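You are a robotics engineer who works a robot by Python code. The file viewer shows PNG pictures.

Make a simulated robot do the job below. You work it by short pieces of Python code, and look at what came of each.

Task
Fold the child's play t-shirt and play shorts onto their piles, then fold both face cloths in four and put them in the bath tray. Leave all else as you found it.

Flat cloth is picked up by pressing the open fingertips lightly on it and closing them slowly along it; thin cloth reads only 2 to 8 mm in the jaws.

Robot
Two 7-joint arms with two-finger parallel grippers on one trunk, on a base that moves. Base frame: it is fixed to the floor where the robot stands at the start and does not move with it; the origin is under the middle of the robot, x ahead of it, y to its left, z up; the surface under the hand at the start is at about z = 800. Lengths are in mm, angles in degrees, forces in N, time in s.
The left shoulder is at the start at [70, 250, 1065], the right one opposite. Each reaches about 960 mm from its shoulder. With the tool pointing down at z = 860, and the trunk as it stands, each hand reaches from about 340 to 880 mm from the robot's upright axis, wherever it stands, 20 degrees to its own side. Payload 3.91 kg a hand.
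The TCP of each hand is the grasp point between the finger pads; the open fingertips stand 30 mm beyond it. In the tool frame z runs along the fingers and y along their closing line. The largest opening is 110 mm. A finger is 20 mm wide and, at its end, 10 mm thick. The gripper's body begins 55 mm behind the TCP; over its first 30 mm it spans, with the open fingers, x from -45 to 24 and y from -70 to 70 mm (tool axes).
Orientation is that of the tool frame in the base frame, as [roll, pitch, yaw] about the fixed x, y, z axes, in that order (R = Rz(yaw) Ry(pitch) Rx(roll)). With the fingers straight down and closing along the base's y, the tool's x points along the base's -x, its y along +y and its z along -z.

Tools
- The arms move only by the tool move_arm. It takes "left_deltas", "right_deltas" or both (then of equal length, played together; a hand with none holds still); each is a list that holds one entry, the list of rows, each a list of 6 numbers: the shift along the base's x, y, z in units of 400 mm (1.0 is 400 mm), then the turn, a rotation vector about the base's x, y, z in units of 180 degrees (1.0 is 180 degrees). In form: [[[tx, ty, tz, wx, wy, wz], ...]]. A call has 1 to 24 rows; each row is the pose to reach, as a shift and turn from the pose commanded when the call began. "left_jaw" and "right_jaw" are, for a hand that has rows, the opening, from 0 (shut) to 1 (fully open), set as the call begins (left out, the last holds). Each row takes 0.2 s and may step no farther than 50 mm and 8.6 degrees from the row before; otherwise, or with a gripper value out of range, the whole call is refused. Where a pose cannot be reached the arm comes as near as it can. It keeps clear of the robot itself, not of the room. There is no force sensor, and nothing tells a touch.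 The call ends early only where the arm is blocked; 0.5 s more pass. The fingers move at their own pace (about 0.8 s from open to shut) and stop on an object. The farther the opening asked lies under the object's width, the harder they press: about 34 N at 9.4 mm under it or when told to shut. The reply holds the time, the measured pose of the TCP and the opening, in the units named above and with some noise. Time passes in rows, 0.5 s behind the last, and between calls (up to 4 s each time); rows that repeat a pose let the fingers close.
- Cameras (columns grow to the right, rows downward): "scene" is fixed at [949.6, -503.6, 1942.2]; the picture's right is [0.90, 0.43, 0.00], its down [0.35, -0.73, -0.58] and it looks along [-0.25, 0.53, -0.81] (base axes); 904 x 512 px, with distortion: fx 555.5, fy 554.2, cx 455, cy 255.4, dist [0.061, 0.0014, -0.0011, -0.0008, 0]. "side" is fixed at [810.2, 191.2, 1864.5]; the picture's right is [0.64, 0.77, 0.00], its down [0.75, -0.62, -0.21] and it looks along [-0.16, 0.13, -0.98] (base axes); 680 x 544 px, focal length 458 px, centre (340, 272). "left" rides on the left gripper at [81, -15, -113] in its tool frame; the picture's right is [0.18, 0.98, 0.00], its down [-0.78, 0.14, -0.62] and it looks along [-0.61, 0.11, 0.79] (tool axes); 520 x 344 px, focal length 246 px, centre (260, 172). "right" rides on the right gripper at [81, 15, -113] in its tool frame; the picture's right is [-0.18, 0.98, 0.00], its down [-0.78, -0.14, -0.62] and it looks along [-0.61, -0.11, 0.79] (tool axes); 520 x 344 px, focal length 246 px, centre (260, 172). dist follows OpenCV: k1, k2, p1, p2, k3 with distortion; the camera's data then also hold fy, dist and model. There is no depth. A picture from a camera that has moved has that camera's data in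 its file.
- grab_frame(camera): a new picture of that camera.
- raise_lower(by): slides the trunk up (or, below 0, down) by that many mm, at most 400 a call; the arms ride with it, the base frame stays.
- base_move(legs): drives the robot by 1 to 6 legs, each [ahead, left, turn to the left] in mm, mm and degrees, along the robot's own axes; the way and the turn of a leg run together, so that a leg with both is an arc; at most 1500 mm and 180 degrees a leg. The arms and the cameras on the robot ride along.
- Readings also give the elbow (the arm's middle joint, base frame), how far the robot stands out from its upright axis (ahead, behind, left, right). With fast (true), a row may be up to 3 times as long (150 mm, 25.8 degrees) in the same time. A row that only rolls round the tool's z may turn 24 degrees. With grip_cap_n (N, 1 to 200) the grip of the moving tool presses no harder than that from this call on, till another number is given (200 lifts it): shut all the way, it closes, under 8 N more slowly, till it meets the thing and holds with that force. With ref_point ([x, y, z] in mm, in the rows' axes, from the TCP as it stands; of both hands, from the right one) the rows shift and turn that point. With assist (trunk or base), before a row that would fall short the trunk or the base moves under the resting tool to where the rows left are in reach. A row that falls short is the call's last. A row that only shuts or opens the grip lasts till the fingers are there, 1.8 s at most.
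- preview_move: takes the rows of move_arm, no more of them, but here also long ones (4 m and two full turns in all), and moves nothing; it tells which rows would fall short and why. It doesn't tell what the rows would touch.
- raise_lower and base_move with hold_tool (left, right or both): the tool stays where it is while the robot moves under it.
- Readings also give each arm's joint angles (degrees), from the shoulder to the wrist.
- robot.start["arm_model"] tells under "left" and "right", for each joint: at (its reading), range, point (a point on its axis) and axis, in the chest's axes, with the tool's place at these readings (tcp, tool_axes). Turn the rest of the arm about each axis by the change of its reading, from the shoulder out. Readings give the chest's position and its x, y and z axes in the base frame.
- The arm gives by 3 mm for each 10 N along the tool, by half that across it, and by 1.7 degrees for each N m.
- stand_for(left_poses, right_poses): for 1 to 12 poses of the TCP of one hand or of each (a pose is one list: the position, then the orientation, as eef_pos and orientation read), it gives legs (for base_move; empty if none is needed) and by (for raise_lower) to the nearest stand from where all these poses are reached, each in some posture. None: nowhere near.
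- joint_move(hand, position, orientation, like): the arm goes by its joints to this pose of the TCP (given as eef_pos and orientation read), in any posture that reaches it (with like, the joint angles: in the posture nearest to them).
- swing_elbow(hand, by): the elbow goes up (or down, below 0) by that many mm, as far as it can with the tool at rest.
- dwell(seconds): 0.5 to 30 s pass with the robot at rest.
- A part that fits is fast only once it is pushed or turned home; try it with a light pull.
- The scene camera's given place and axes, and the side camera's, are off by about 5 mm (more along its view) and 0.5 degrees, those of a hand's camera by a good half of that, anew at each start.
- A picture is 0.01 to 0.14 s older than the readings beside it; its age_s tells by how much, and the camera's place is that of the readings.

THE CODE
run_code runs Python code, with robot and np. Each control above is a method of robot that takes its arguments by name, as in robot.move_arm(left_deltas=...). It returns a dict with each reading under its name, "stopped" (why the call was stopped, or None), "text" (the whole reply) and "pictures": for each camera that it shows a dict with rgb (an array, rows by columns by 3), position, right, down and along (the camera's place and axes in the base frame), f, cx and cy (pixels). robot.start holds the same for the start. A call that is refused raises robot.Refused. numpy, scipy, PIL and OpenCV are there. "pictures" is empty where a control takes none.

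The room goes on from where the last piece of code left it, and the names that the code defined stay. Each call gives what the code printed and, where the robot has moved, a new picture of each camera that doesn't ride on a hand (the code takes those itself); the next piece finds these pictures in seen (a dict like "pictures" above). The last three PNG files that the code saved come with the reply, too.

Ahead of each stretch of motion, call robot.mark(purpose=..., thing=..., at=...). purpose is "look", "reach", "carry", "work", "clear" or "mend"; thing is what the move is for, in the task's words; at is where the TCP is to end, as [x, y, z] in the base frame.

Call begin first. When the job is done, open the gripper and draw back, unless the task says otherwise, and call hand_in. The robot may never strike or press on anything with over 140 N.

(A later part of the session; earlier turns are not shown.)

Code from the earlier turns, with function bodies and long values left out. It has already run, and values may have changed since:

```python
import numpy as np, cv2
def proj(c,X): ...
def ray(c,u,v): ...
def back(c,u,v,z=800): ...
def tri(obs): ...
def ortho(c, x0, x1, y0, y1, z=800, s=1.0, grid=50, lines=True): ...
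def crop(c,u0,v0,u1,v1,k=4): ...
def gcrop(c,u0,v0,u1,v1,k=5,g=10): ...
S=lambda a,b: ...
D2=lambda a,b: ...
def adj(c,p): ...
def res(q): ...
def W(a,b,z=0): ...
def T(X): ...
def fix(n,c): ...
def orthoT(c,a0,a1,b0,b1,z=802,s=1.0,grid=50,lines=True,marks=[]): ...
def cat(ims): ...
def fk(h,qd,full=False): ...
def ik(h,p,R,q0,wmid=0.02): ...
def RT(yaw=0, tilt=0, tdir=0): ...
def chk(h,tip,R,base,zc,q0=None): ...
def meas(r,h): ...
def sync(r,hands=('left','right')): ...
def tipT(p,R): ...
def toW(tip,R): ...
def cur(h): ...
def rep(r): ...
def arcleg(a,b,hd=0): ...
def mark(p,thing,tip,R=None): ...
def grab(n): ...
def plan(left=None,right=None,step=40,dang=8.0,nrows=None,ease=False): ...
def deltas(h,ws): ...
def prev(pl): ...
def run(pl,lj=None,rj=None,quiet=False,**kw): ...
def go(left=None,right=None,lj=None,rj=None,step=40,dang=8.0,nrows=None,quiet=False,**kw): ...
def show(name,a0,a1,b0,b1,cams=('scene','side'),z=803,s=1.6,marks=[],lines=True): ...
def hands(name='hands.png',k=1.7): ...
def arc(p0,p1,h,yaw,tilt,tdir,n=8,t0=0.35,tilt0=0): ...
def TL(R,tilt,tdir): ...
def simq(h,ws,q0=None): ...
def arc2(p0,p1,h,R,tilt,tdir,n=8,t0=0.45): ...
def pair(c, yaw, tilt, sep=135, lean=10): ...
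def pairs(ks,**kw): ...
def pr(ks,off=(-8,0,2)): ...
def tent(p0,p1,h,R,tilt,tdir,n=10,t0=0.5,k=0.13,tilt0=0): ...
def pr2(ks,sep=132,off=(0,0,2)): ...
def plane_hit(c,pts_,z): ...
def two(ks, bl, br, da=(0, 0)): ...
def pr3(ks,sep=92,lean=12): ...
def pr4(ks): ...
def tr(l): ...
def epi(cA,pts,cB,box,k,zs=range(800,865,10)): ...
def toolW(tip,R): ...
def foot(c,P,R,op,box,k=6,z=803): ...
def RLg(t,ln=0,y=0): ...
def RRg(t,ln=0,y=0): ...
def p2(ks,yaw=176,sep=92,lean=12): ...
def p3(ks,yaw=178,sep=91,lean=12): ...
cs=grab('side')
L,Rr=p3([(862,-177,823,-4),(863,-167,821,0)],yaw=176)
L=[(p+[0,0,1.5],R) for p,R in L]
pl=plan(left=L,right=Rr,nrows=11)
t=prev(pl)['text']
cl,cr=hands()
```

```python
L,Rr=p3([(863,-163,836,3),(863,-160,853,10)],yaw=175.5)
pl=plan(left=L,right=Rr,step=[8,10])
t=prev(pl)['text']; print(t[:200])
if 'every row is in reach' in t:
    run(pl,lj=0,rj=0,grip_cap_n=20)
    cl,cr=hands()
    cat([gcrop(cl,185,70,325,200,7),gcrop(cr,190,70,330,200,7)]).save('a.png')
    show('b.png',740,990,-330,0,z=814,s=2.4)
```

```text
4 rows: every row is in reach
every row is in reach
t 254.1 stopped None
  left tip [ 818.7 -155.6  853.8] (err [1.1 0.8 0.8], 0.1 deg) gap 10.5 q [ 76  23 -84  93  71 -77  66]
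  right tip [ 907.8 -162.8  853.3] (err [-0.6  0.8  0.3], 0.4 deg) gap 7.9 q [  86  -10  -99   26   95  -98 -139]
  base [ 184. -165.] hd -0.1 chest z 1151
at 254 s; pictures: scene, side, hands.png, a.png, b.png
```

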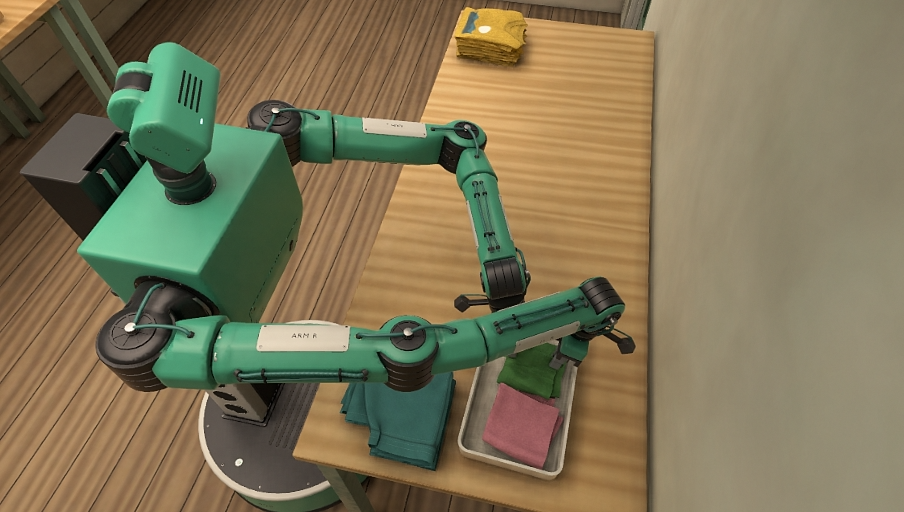

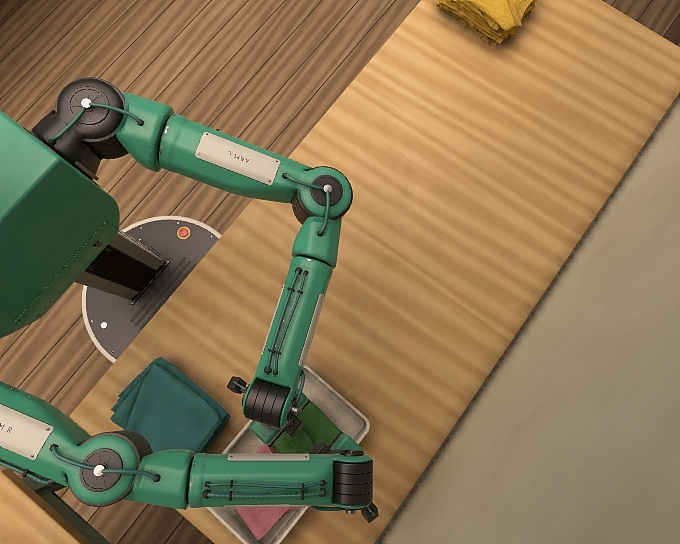

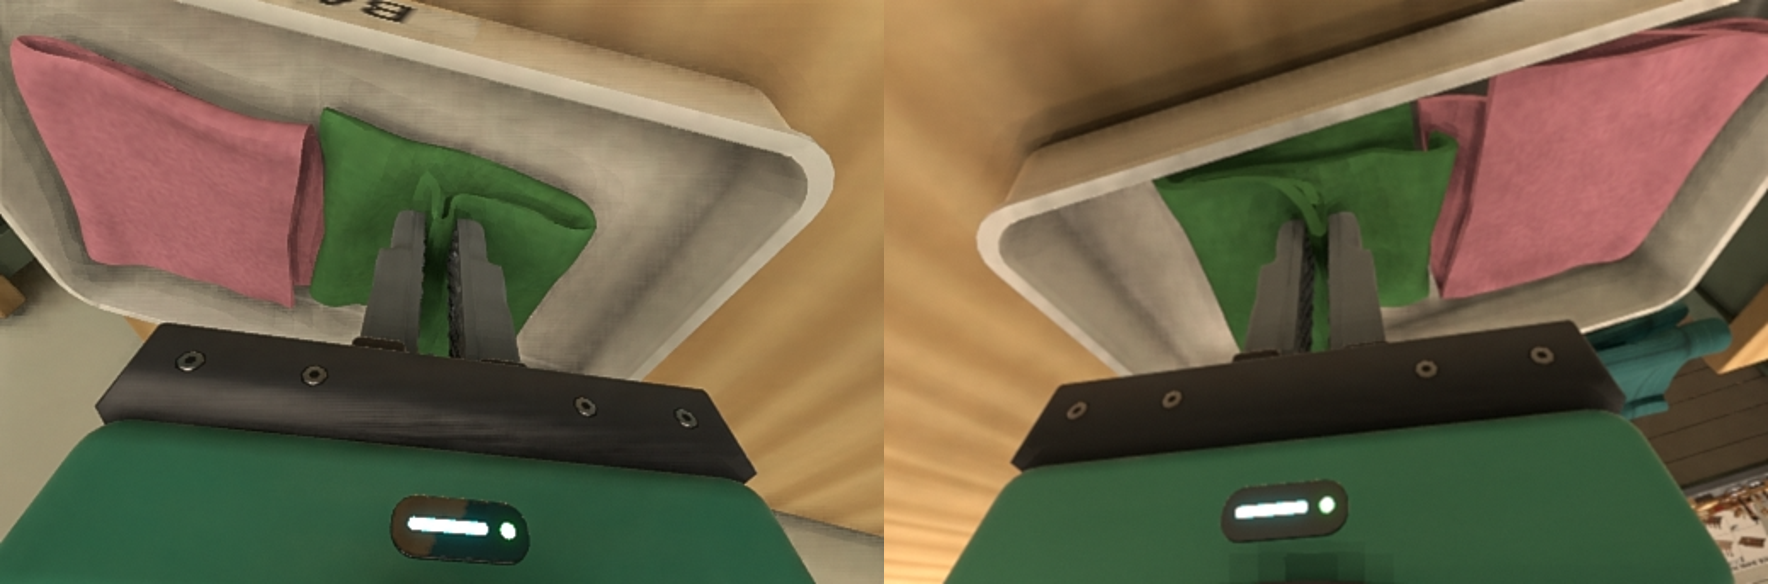

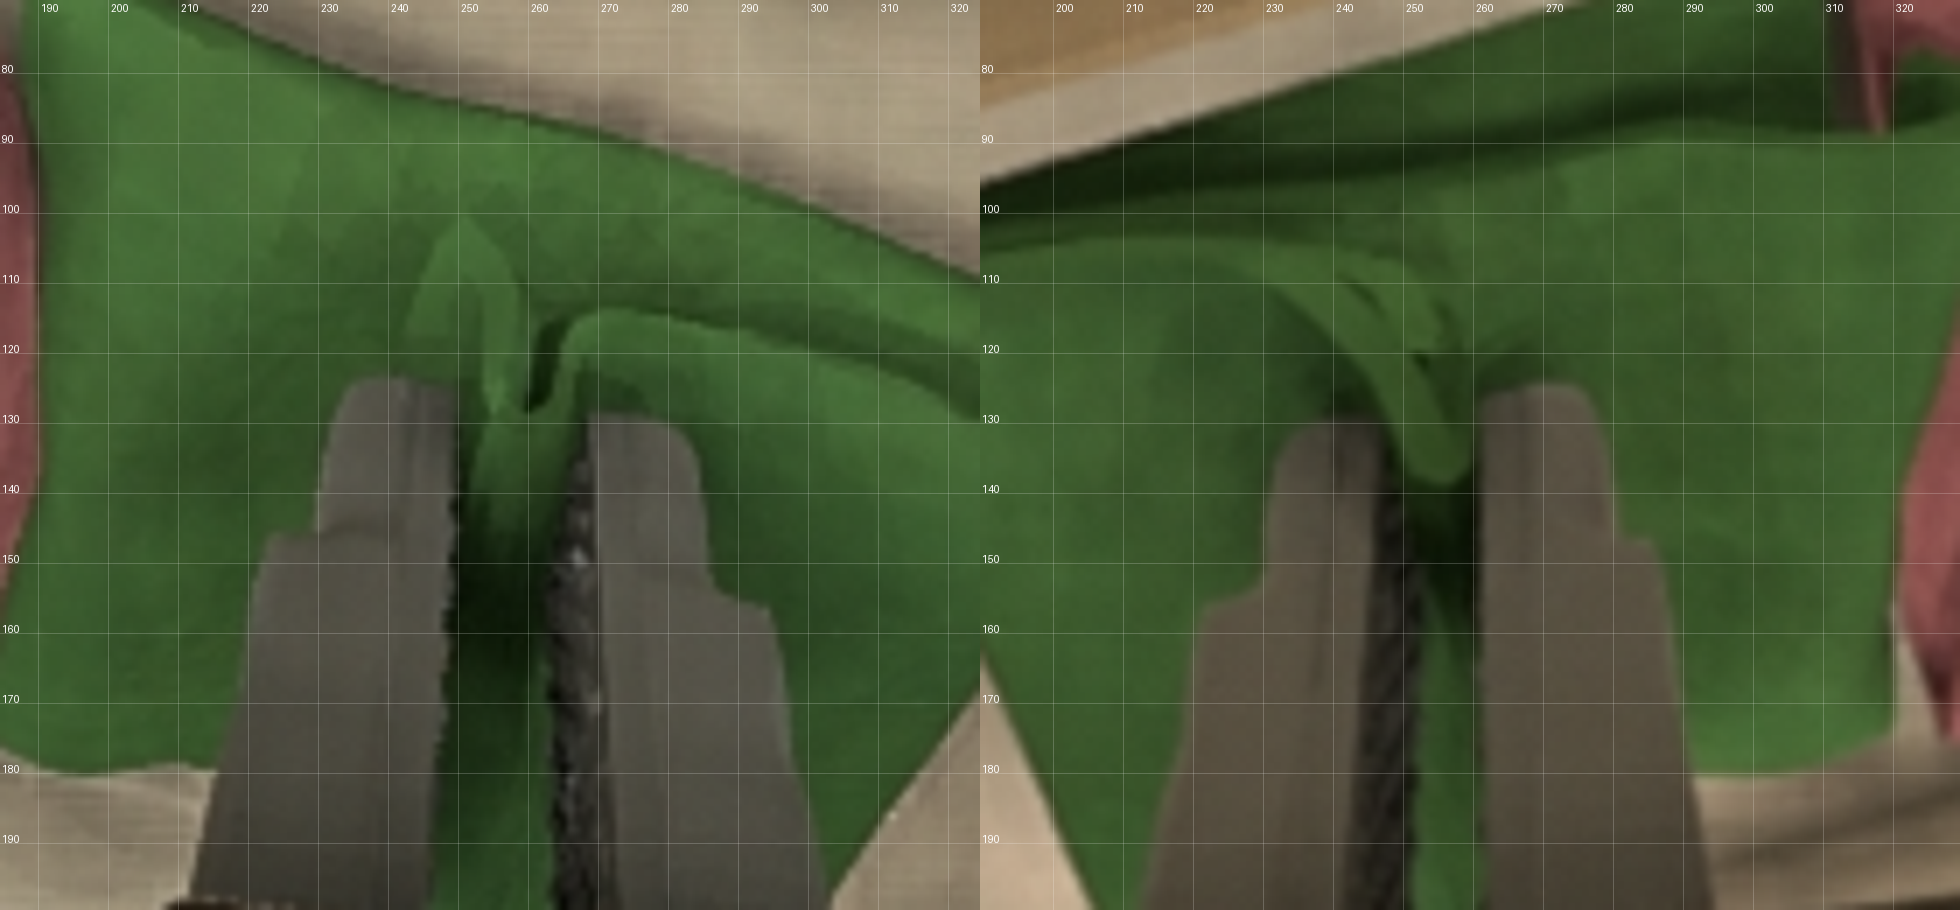

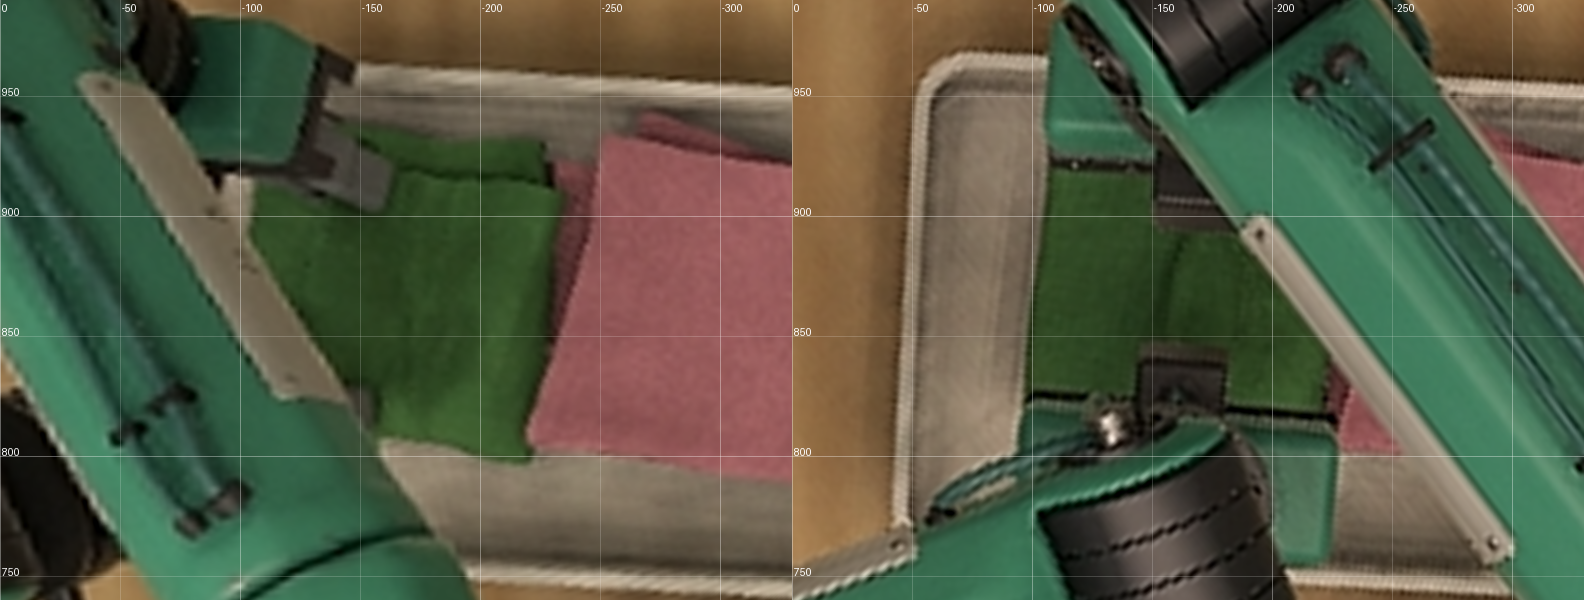

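```python
mark('clear','green face cloth',(815,-175,885),L[-1][1])
L,Rr=p3([(863,-165,853,10),(863,-172,860,8),(863,-180,885,2)],yaw=176)
pl=plan(left=L,right=Rr,step=[5,10,14])
t=prev(pl)['text']; print(t[:200])
if 'every row is in reach' in t:
    run(pl,lj=50,rj=50,grip_cap_n=30)
    cl,cr=hands()
    cat([gcrop(cl,170,30,380,200,4.5) if False else gcrop(cl,170,30,380,200,4),gcrop(cr,150,30,360,200,4)]).save('a.png')
    show('b.png',740,990,-330,0,z=818,s=2.4)
```

```text
5 rows: every row is in reach
every row is in reach
t 256.3 stopped None
  left tip [ 818.  -176.9  884.7] (err [ 0.4 -0.1 -0.3], 0.3 deg) gap 49.7 q [ 81  17 -85  90  70 -86  69]
  right tip [ 909.8 -185.9  886.2] (err [ 1.4 -2.7  1.2], 0.2 deg) gap 49.7 q [  88    0  -96   40   99  -94 -136]
  base [ 184. -165.] hd -0.1 chest z 1153
at 256 s; pictures: scene, side, hands.png, a.png, b.png
```

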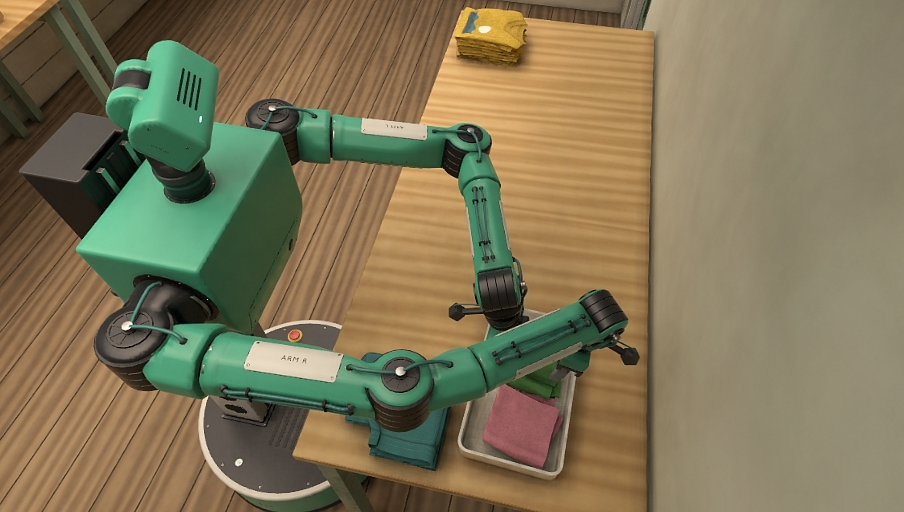

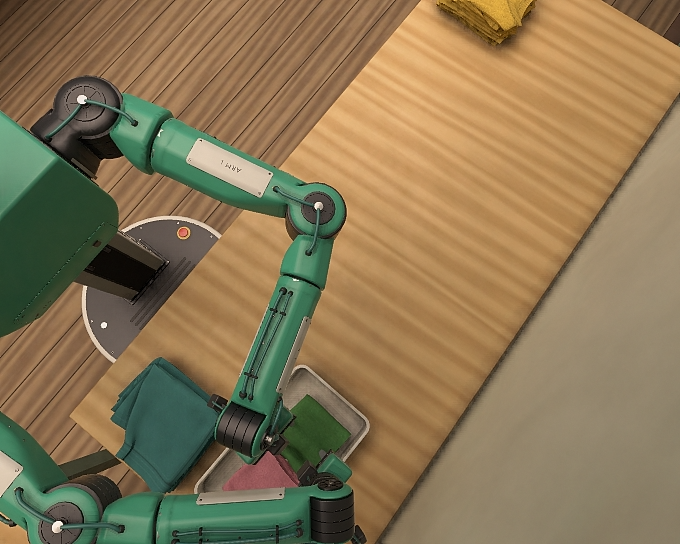

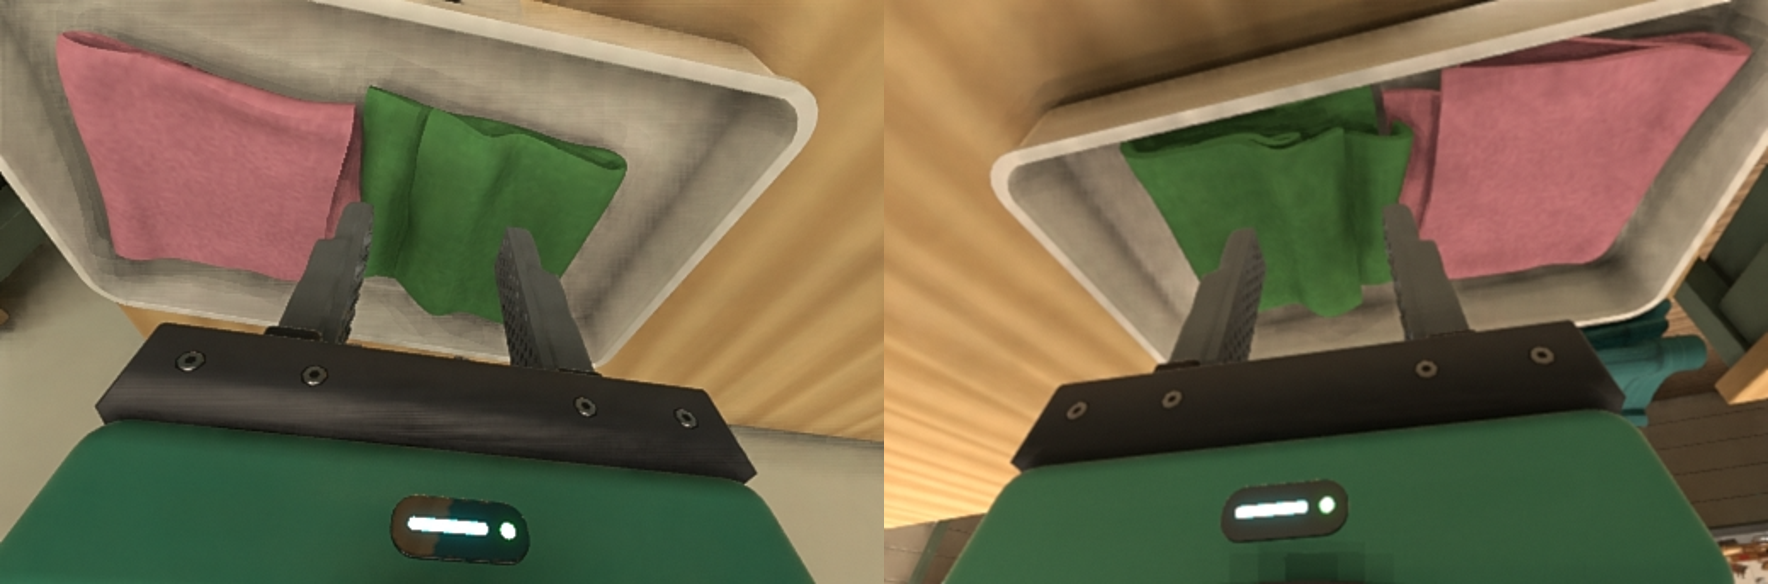

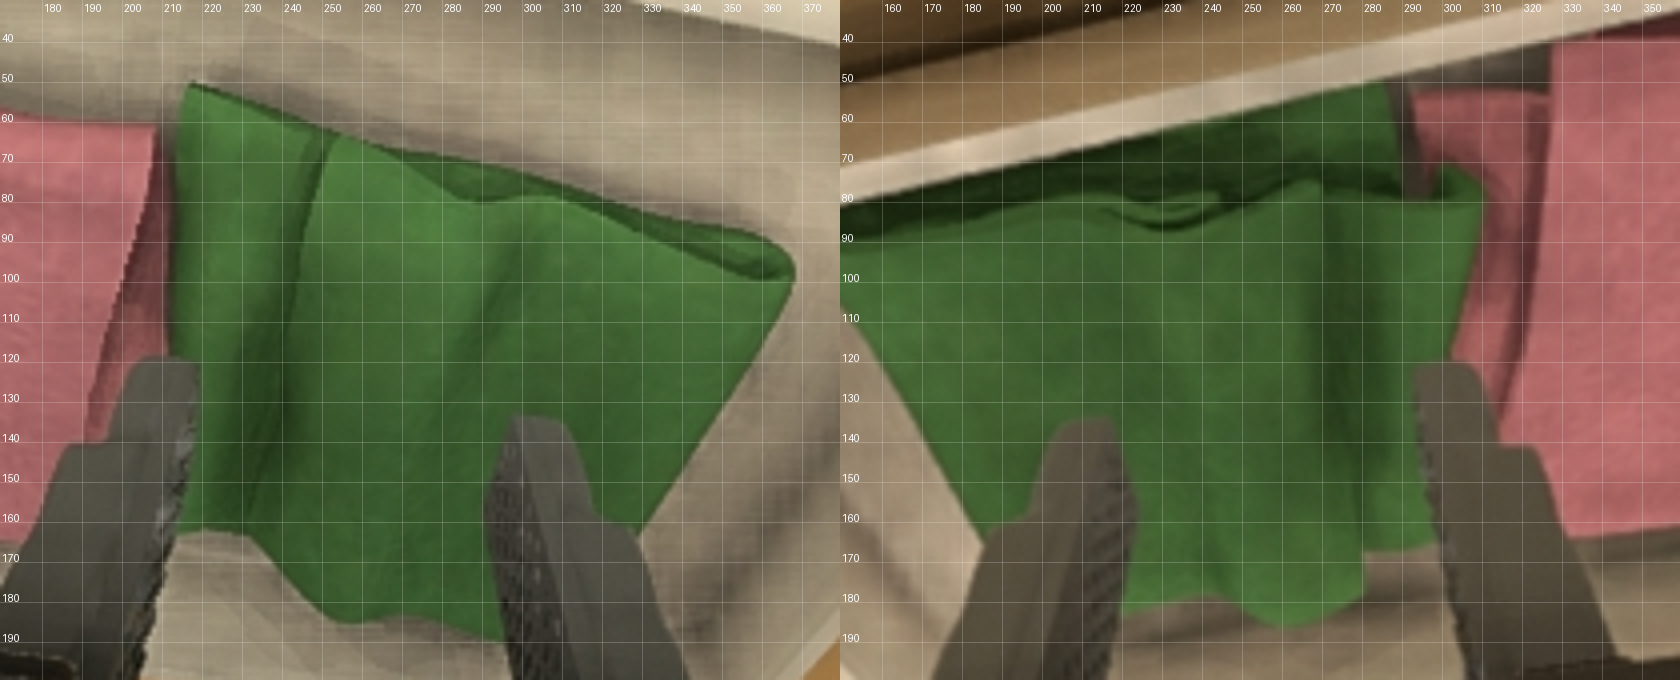

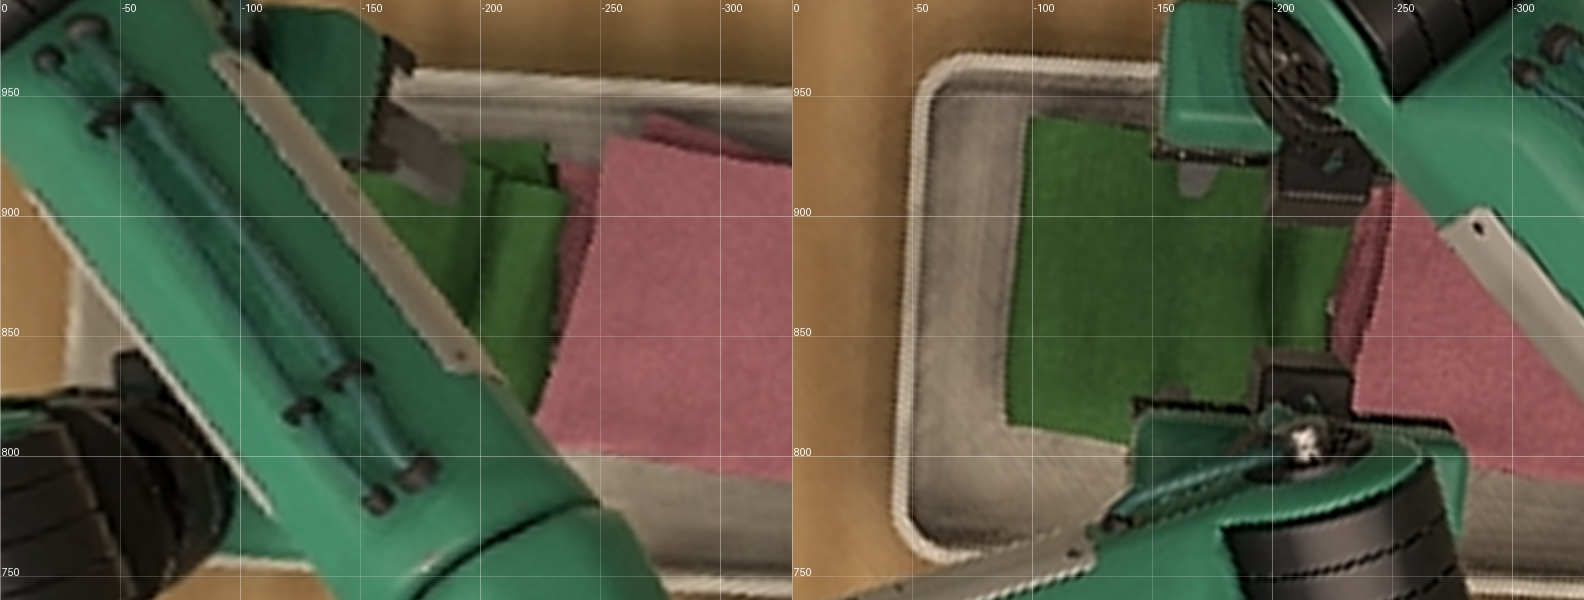

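```python
def enh(c,u0,v0,u1,v1,k,g=2.2):
    cc_=dict(c); a=c['rgb'].astype(float); cc_['rgb']=np.clip((a/255)**0.75*255*g/1.5,0,255).astype(np.uint8); return gcrop(cc_,u0,v0,u1,v1,k)
ims=[grab('right') for _ in range(5)]; cr=dict(ims[0]); cr['rgb']=np.mean([i['rgb'] for i in ims],0).astype(np.uint8)
enh(cr,135,45,320,115,10).save('a.png')
for n,(u,v,z) in dict(L4=(268,74.5,820),L3fold=(244,79,821),L3b=(222,79,821),L2=(310,76,815),L2tip=(298,71,810),L1=(287,52,807),fold=(139,87,822)).items(): print(n,np.round(T(back(cr,u,v,z))))
print(np.round(T(back(cl,253,63,820))),np.round(T(back(cl,216,50.5,810))),np.round(T(back(cl,368,96,820))))
```

```text
L4 [ 917. -198.  820.]
L3fold [ 919. -178.  821.]
L3b [ 924. -162.  821.]
L2 [ 903. -232.  815.]
L2tip [ 908. -223.  810.]
L1 [ 925. -217.  807.]
fold [937. -96. 822.]
[ 801. -188.  820.] [ 800. -218.  810.] [815. -89. 820.]
at 256 s; pictures: a.png
```

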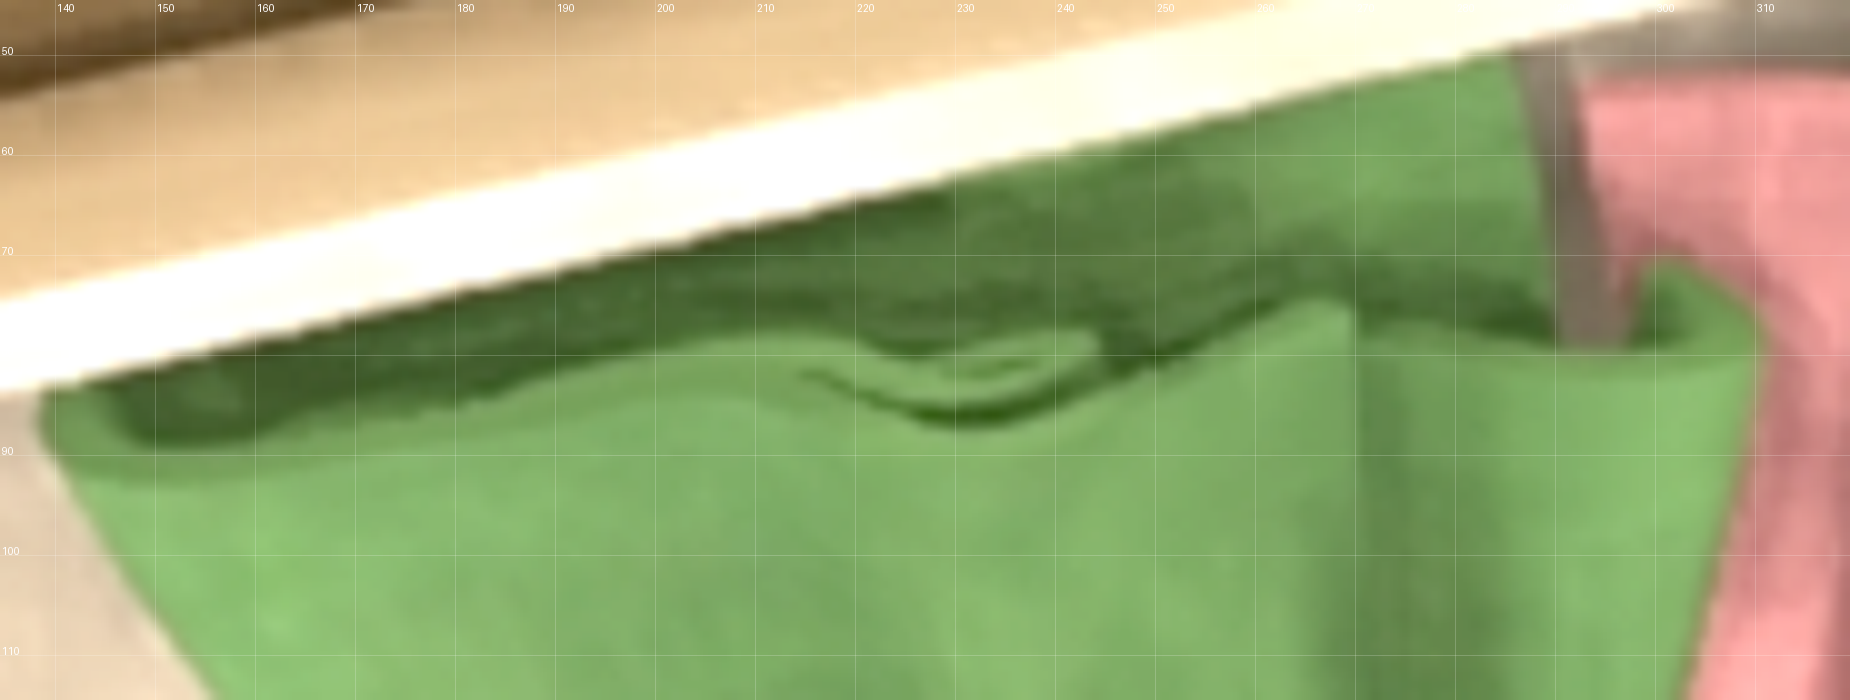

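```python
L,Rr=p3([(861,-172,850,-1),(861,-170,828,-4),(861,-170,816.5,-4)],yaw=175)
Rr=[(p+[0,1,0],R) for p,R in Rr]
pl=plan(left=L,right=Rr,step=[20,13,7])
t=prev(pl)['text']; print(t[:200])
if 'every row is in reach' in t:
    mark('mend','green face cloth',L[-1][0],L[-1][1])
    run(pl,lj=55,rj=55)
    cl,cr=hands()
    cat([enh(cl,185,85,325,215,7),enh(cr,190,90,330,215,7)]).save('a.png')
```

```text
6 rows: every row is in reach
every row is in reach
t 258.0 stopped None
  left tip [ 816.2 -166.   818. ] (err [ 0.5 -0.   1.5], 0.2 deg) gap 54.5 q [ 78  15 -91  87  66 -84  69]
  right tip [ 908.2 -174.3  817.1] (err [ 1.8 -1.3  0.6], 0.2 deg) gap 54.5 q [  82    1  -96   39  100  -87 -138]
  base [ 184. -165.] hd -0.1 chest z 1150
at 258 s; pictures: scene, side, hands.png, a.png
```

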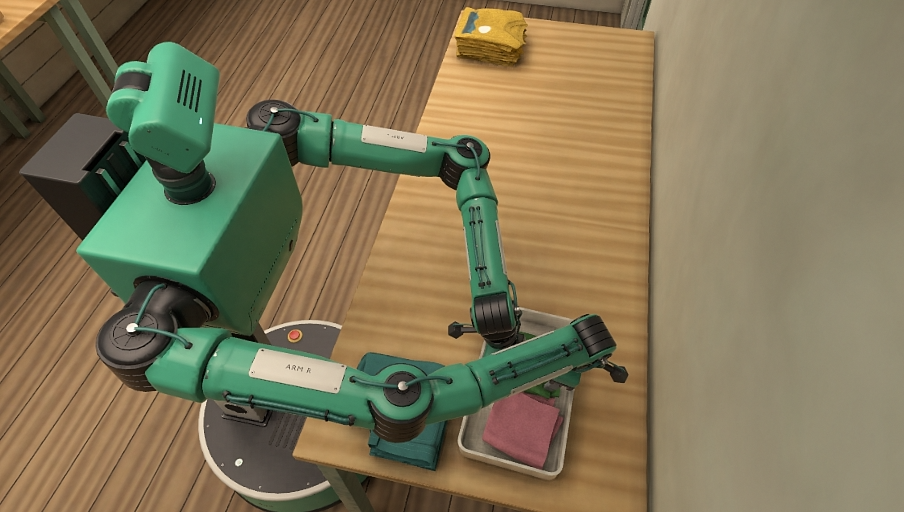

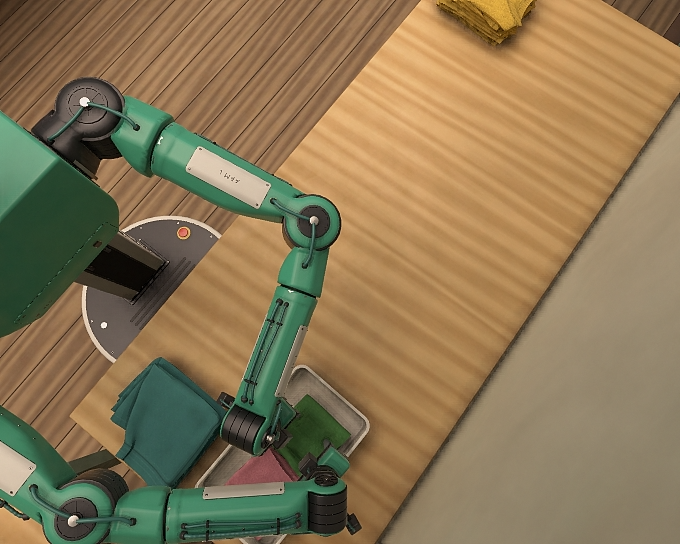

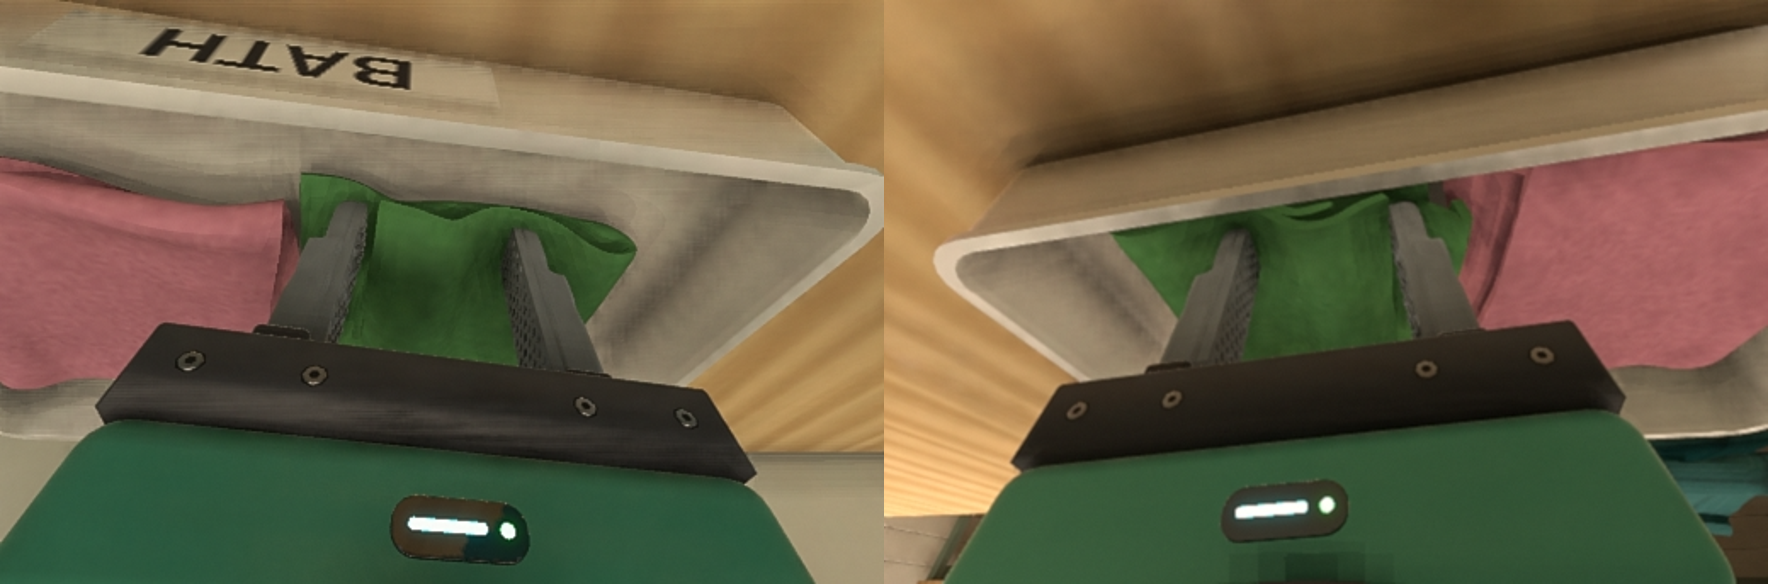

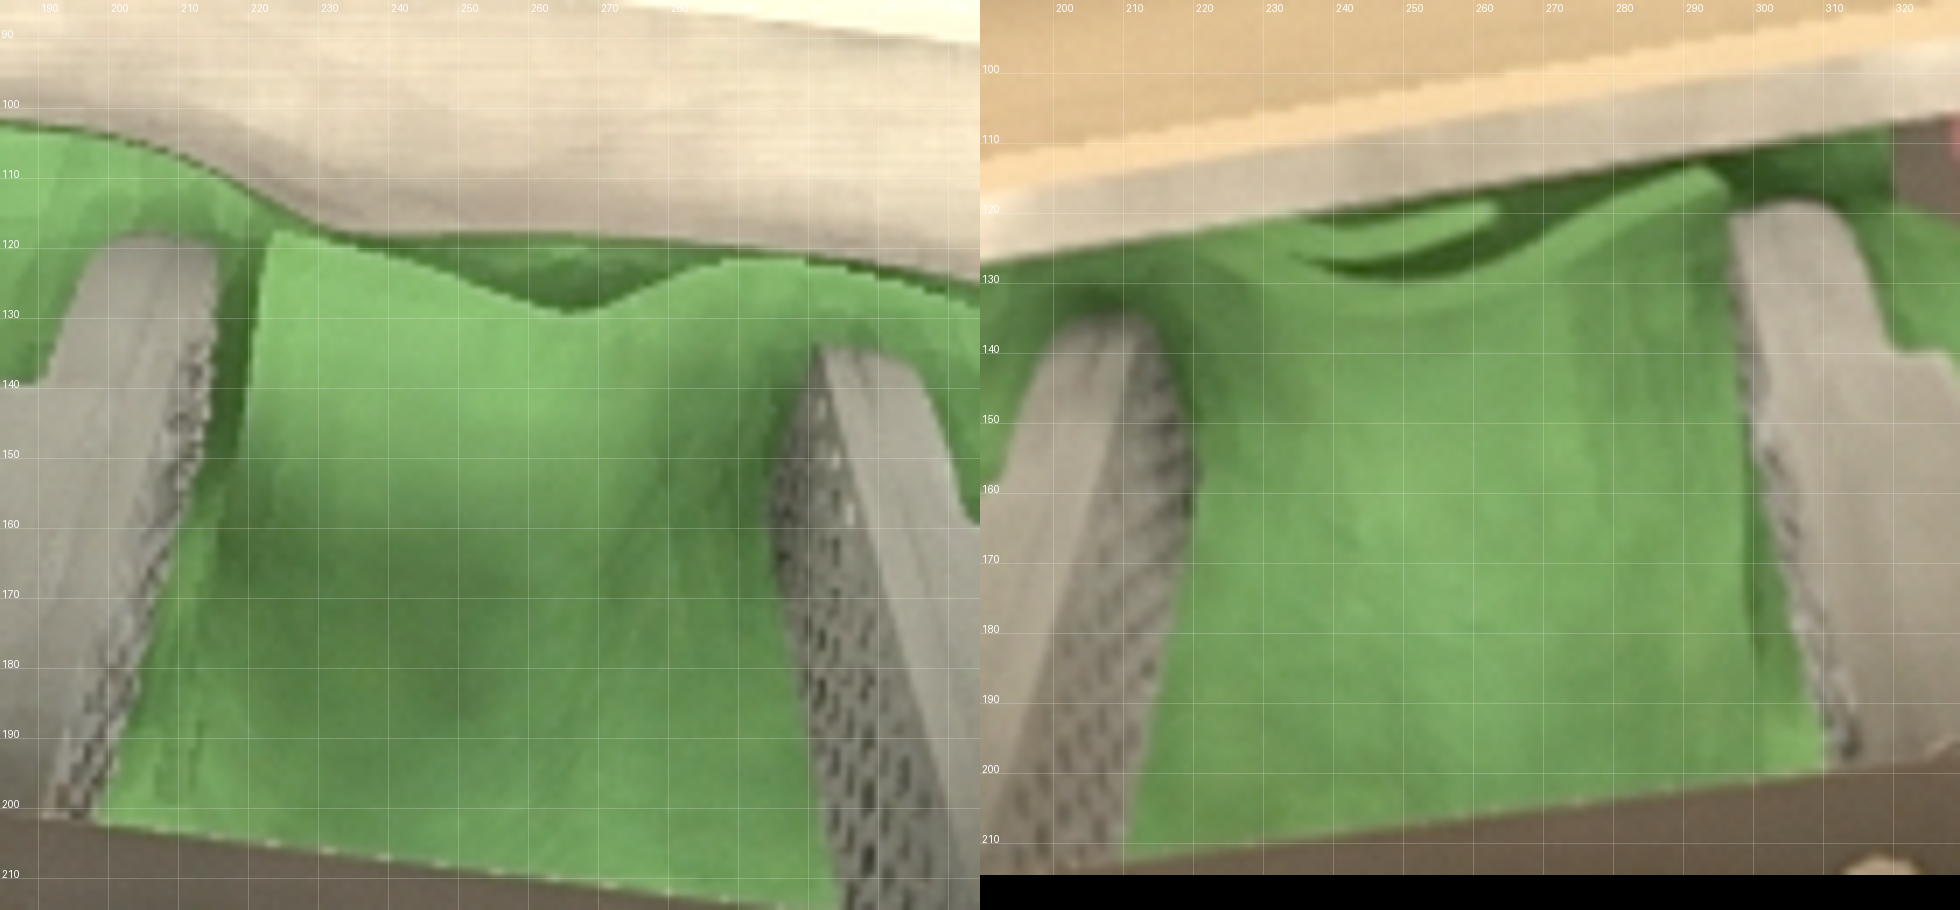

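```python
L,Rr=p3([(861.5,-166,815,-5),(864,-137,815,-12)],yaw=175)
L=[(p+[0,0,0.7],R) for p,R in L]; Rr=[(p+[0,1,0],R) for p,R in Rr]
pl=plan(left=L,right=Rr,step=[3,3],nrows=15)
t=prev(pl)['text']; print(t[:200])
if 'every row is in reach' in t:
    run(pl,lj=0,rj=0,grip_cap_n=7.7)
    cl,cr=hands()
    cat([enh(cl,185,85,325,215,7),enh(cr,190,90,330,215,7)]).save('a.png')
```

```text
15 rows: every row is in reach
every row is in reach
t 261.6 stopped None
  left tip [ 818.5 -133.7  816. ] (err [-0.2 -0.6  0.3], 0.1 deg) gap 15.0 q [ 80  16 -94  87  64 -89  68]
  right tip [ 911.7 -142.1  816.6] (err [ 2.3 -2.1  1.6], 0.3 deg) gap 24.0 q [  80    0  -91   38  102  -82 -140]
  base [ 184. -165.] hd -0.1 chest z 1150
at 262 s; pictures: scene, side, hands.png, a.png
```

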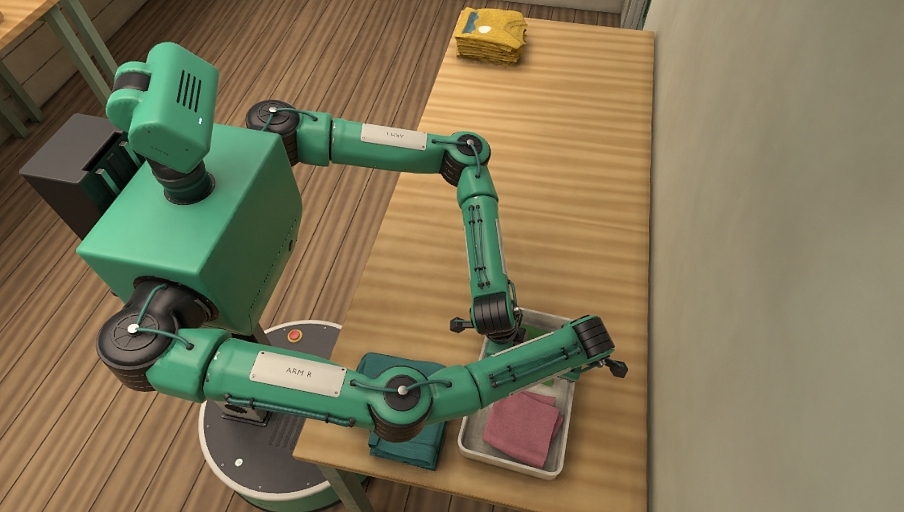

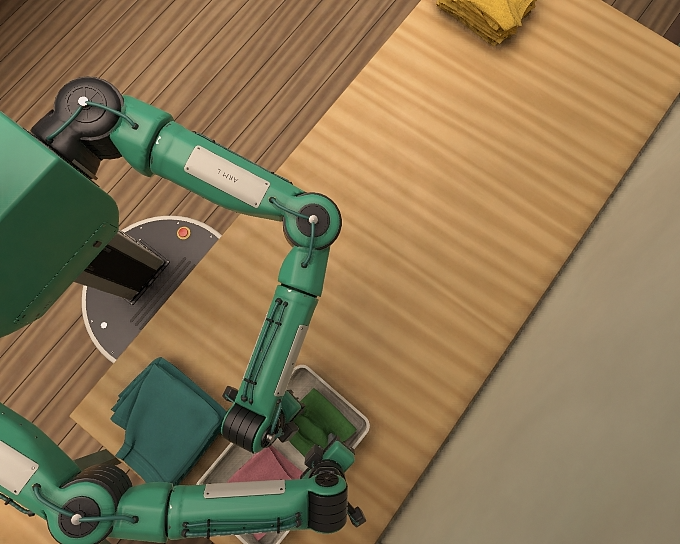

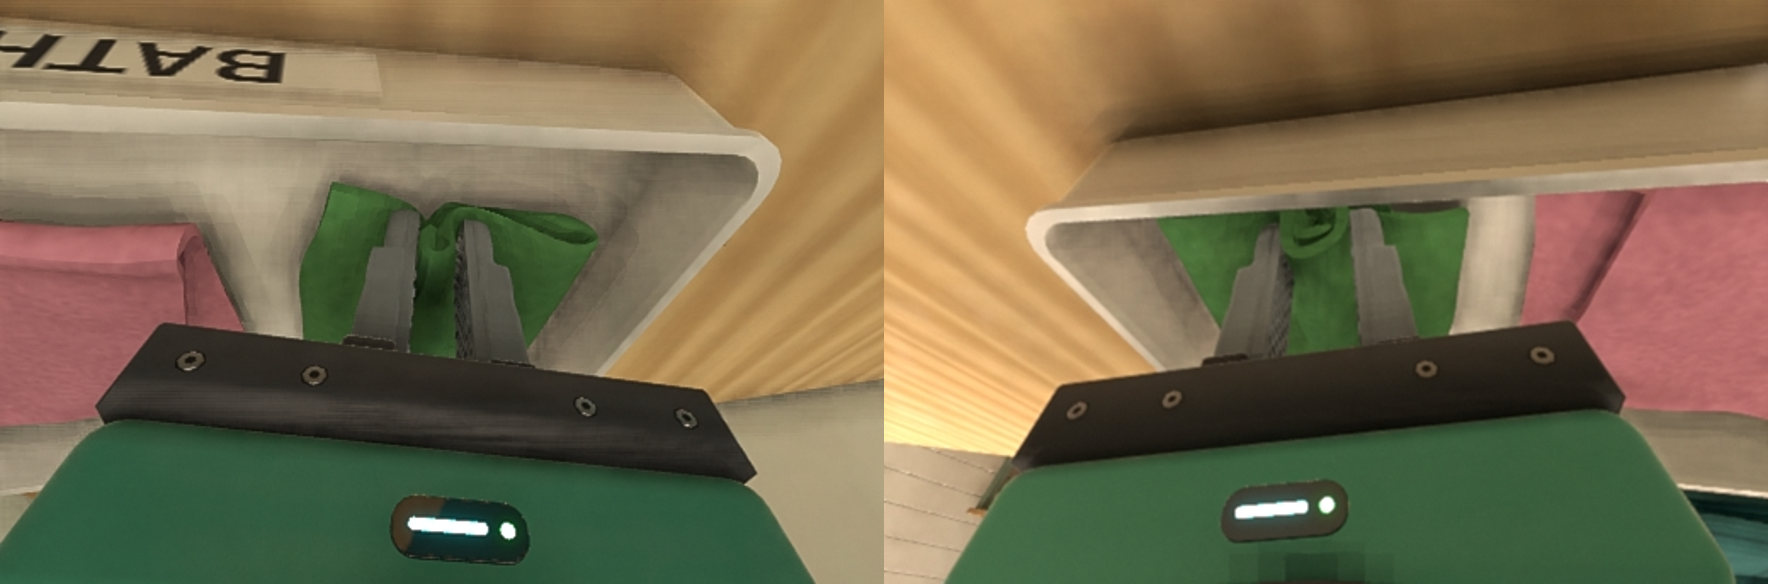

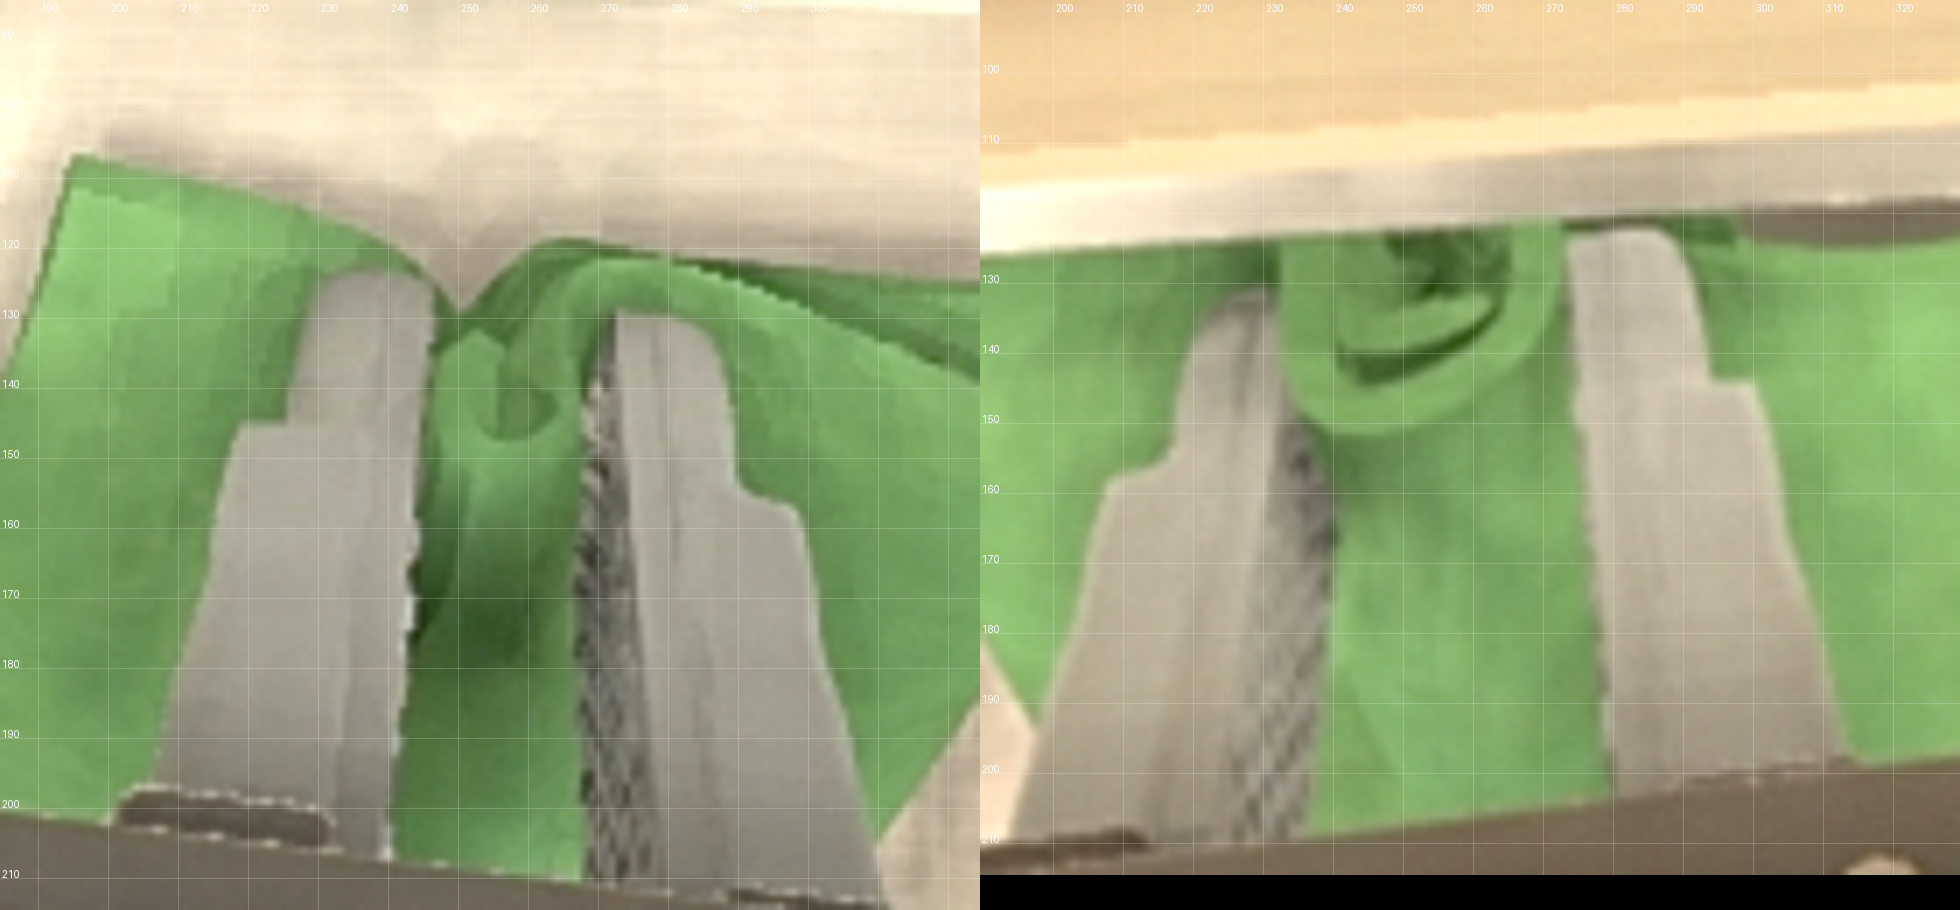

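```python
L,Rr=p3([(864,-137,826,-9),(864,-138,846,0)],yaw=175)
pl=plan(left=L,right=Rr,step=[4,8])
t=prev(pl)['text']; print(t[:200])
if 'every row is in reach' in t:
    run(pl,lj=0,rj=0,grip_cap_n=6)
    cl,cr=hands()
    cat([enh(cl,185,70,325,200,7),enh(cr,190,70,330,200,7)]).save('a.png')
    show('b.png',740,990,-330,0,z=812,s=2.4)
```

```text
6 rows: every row is in reach
every row is in reach
t 263.9 stopped None
  left tip [ 819.3 -133.3  846.2] (err [0.6 0.8 0.2], 0.2 deg) gap 12.1 q [ 79  22 -88  92  68 -84  66]
  right tip [ 908.9 -140.2  845.8] (err [-0.4  1.7 -0.2], 0.3 deg) gap 23.2 q [  84   -6  -94   32   98  -92 -138]
  base [ 184. -165.] hd -0.1 chest z 1150
at 264 s; pictures: scene, side, hands.png, a.png, b.png
```

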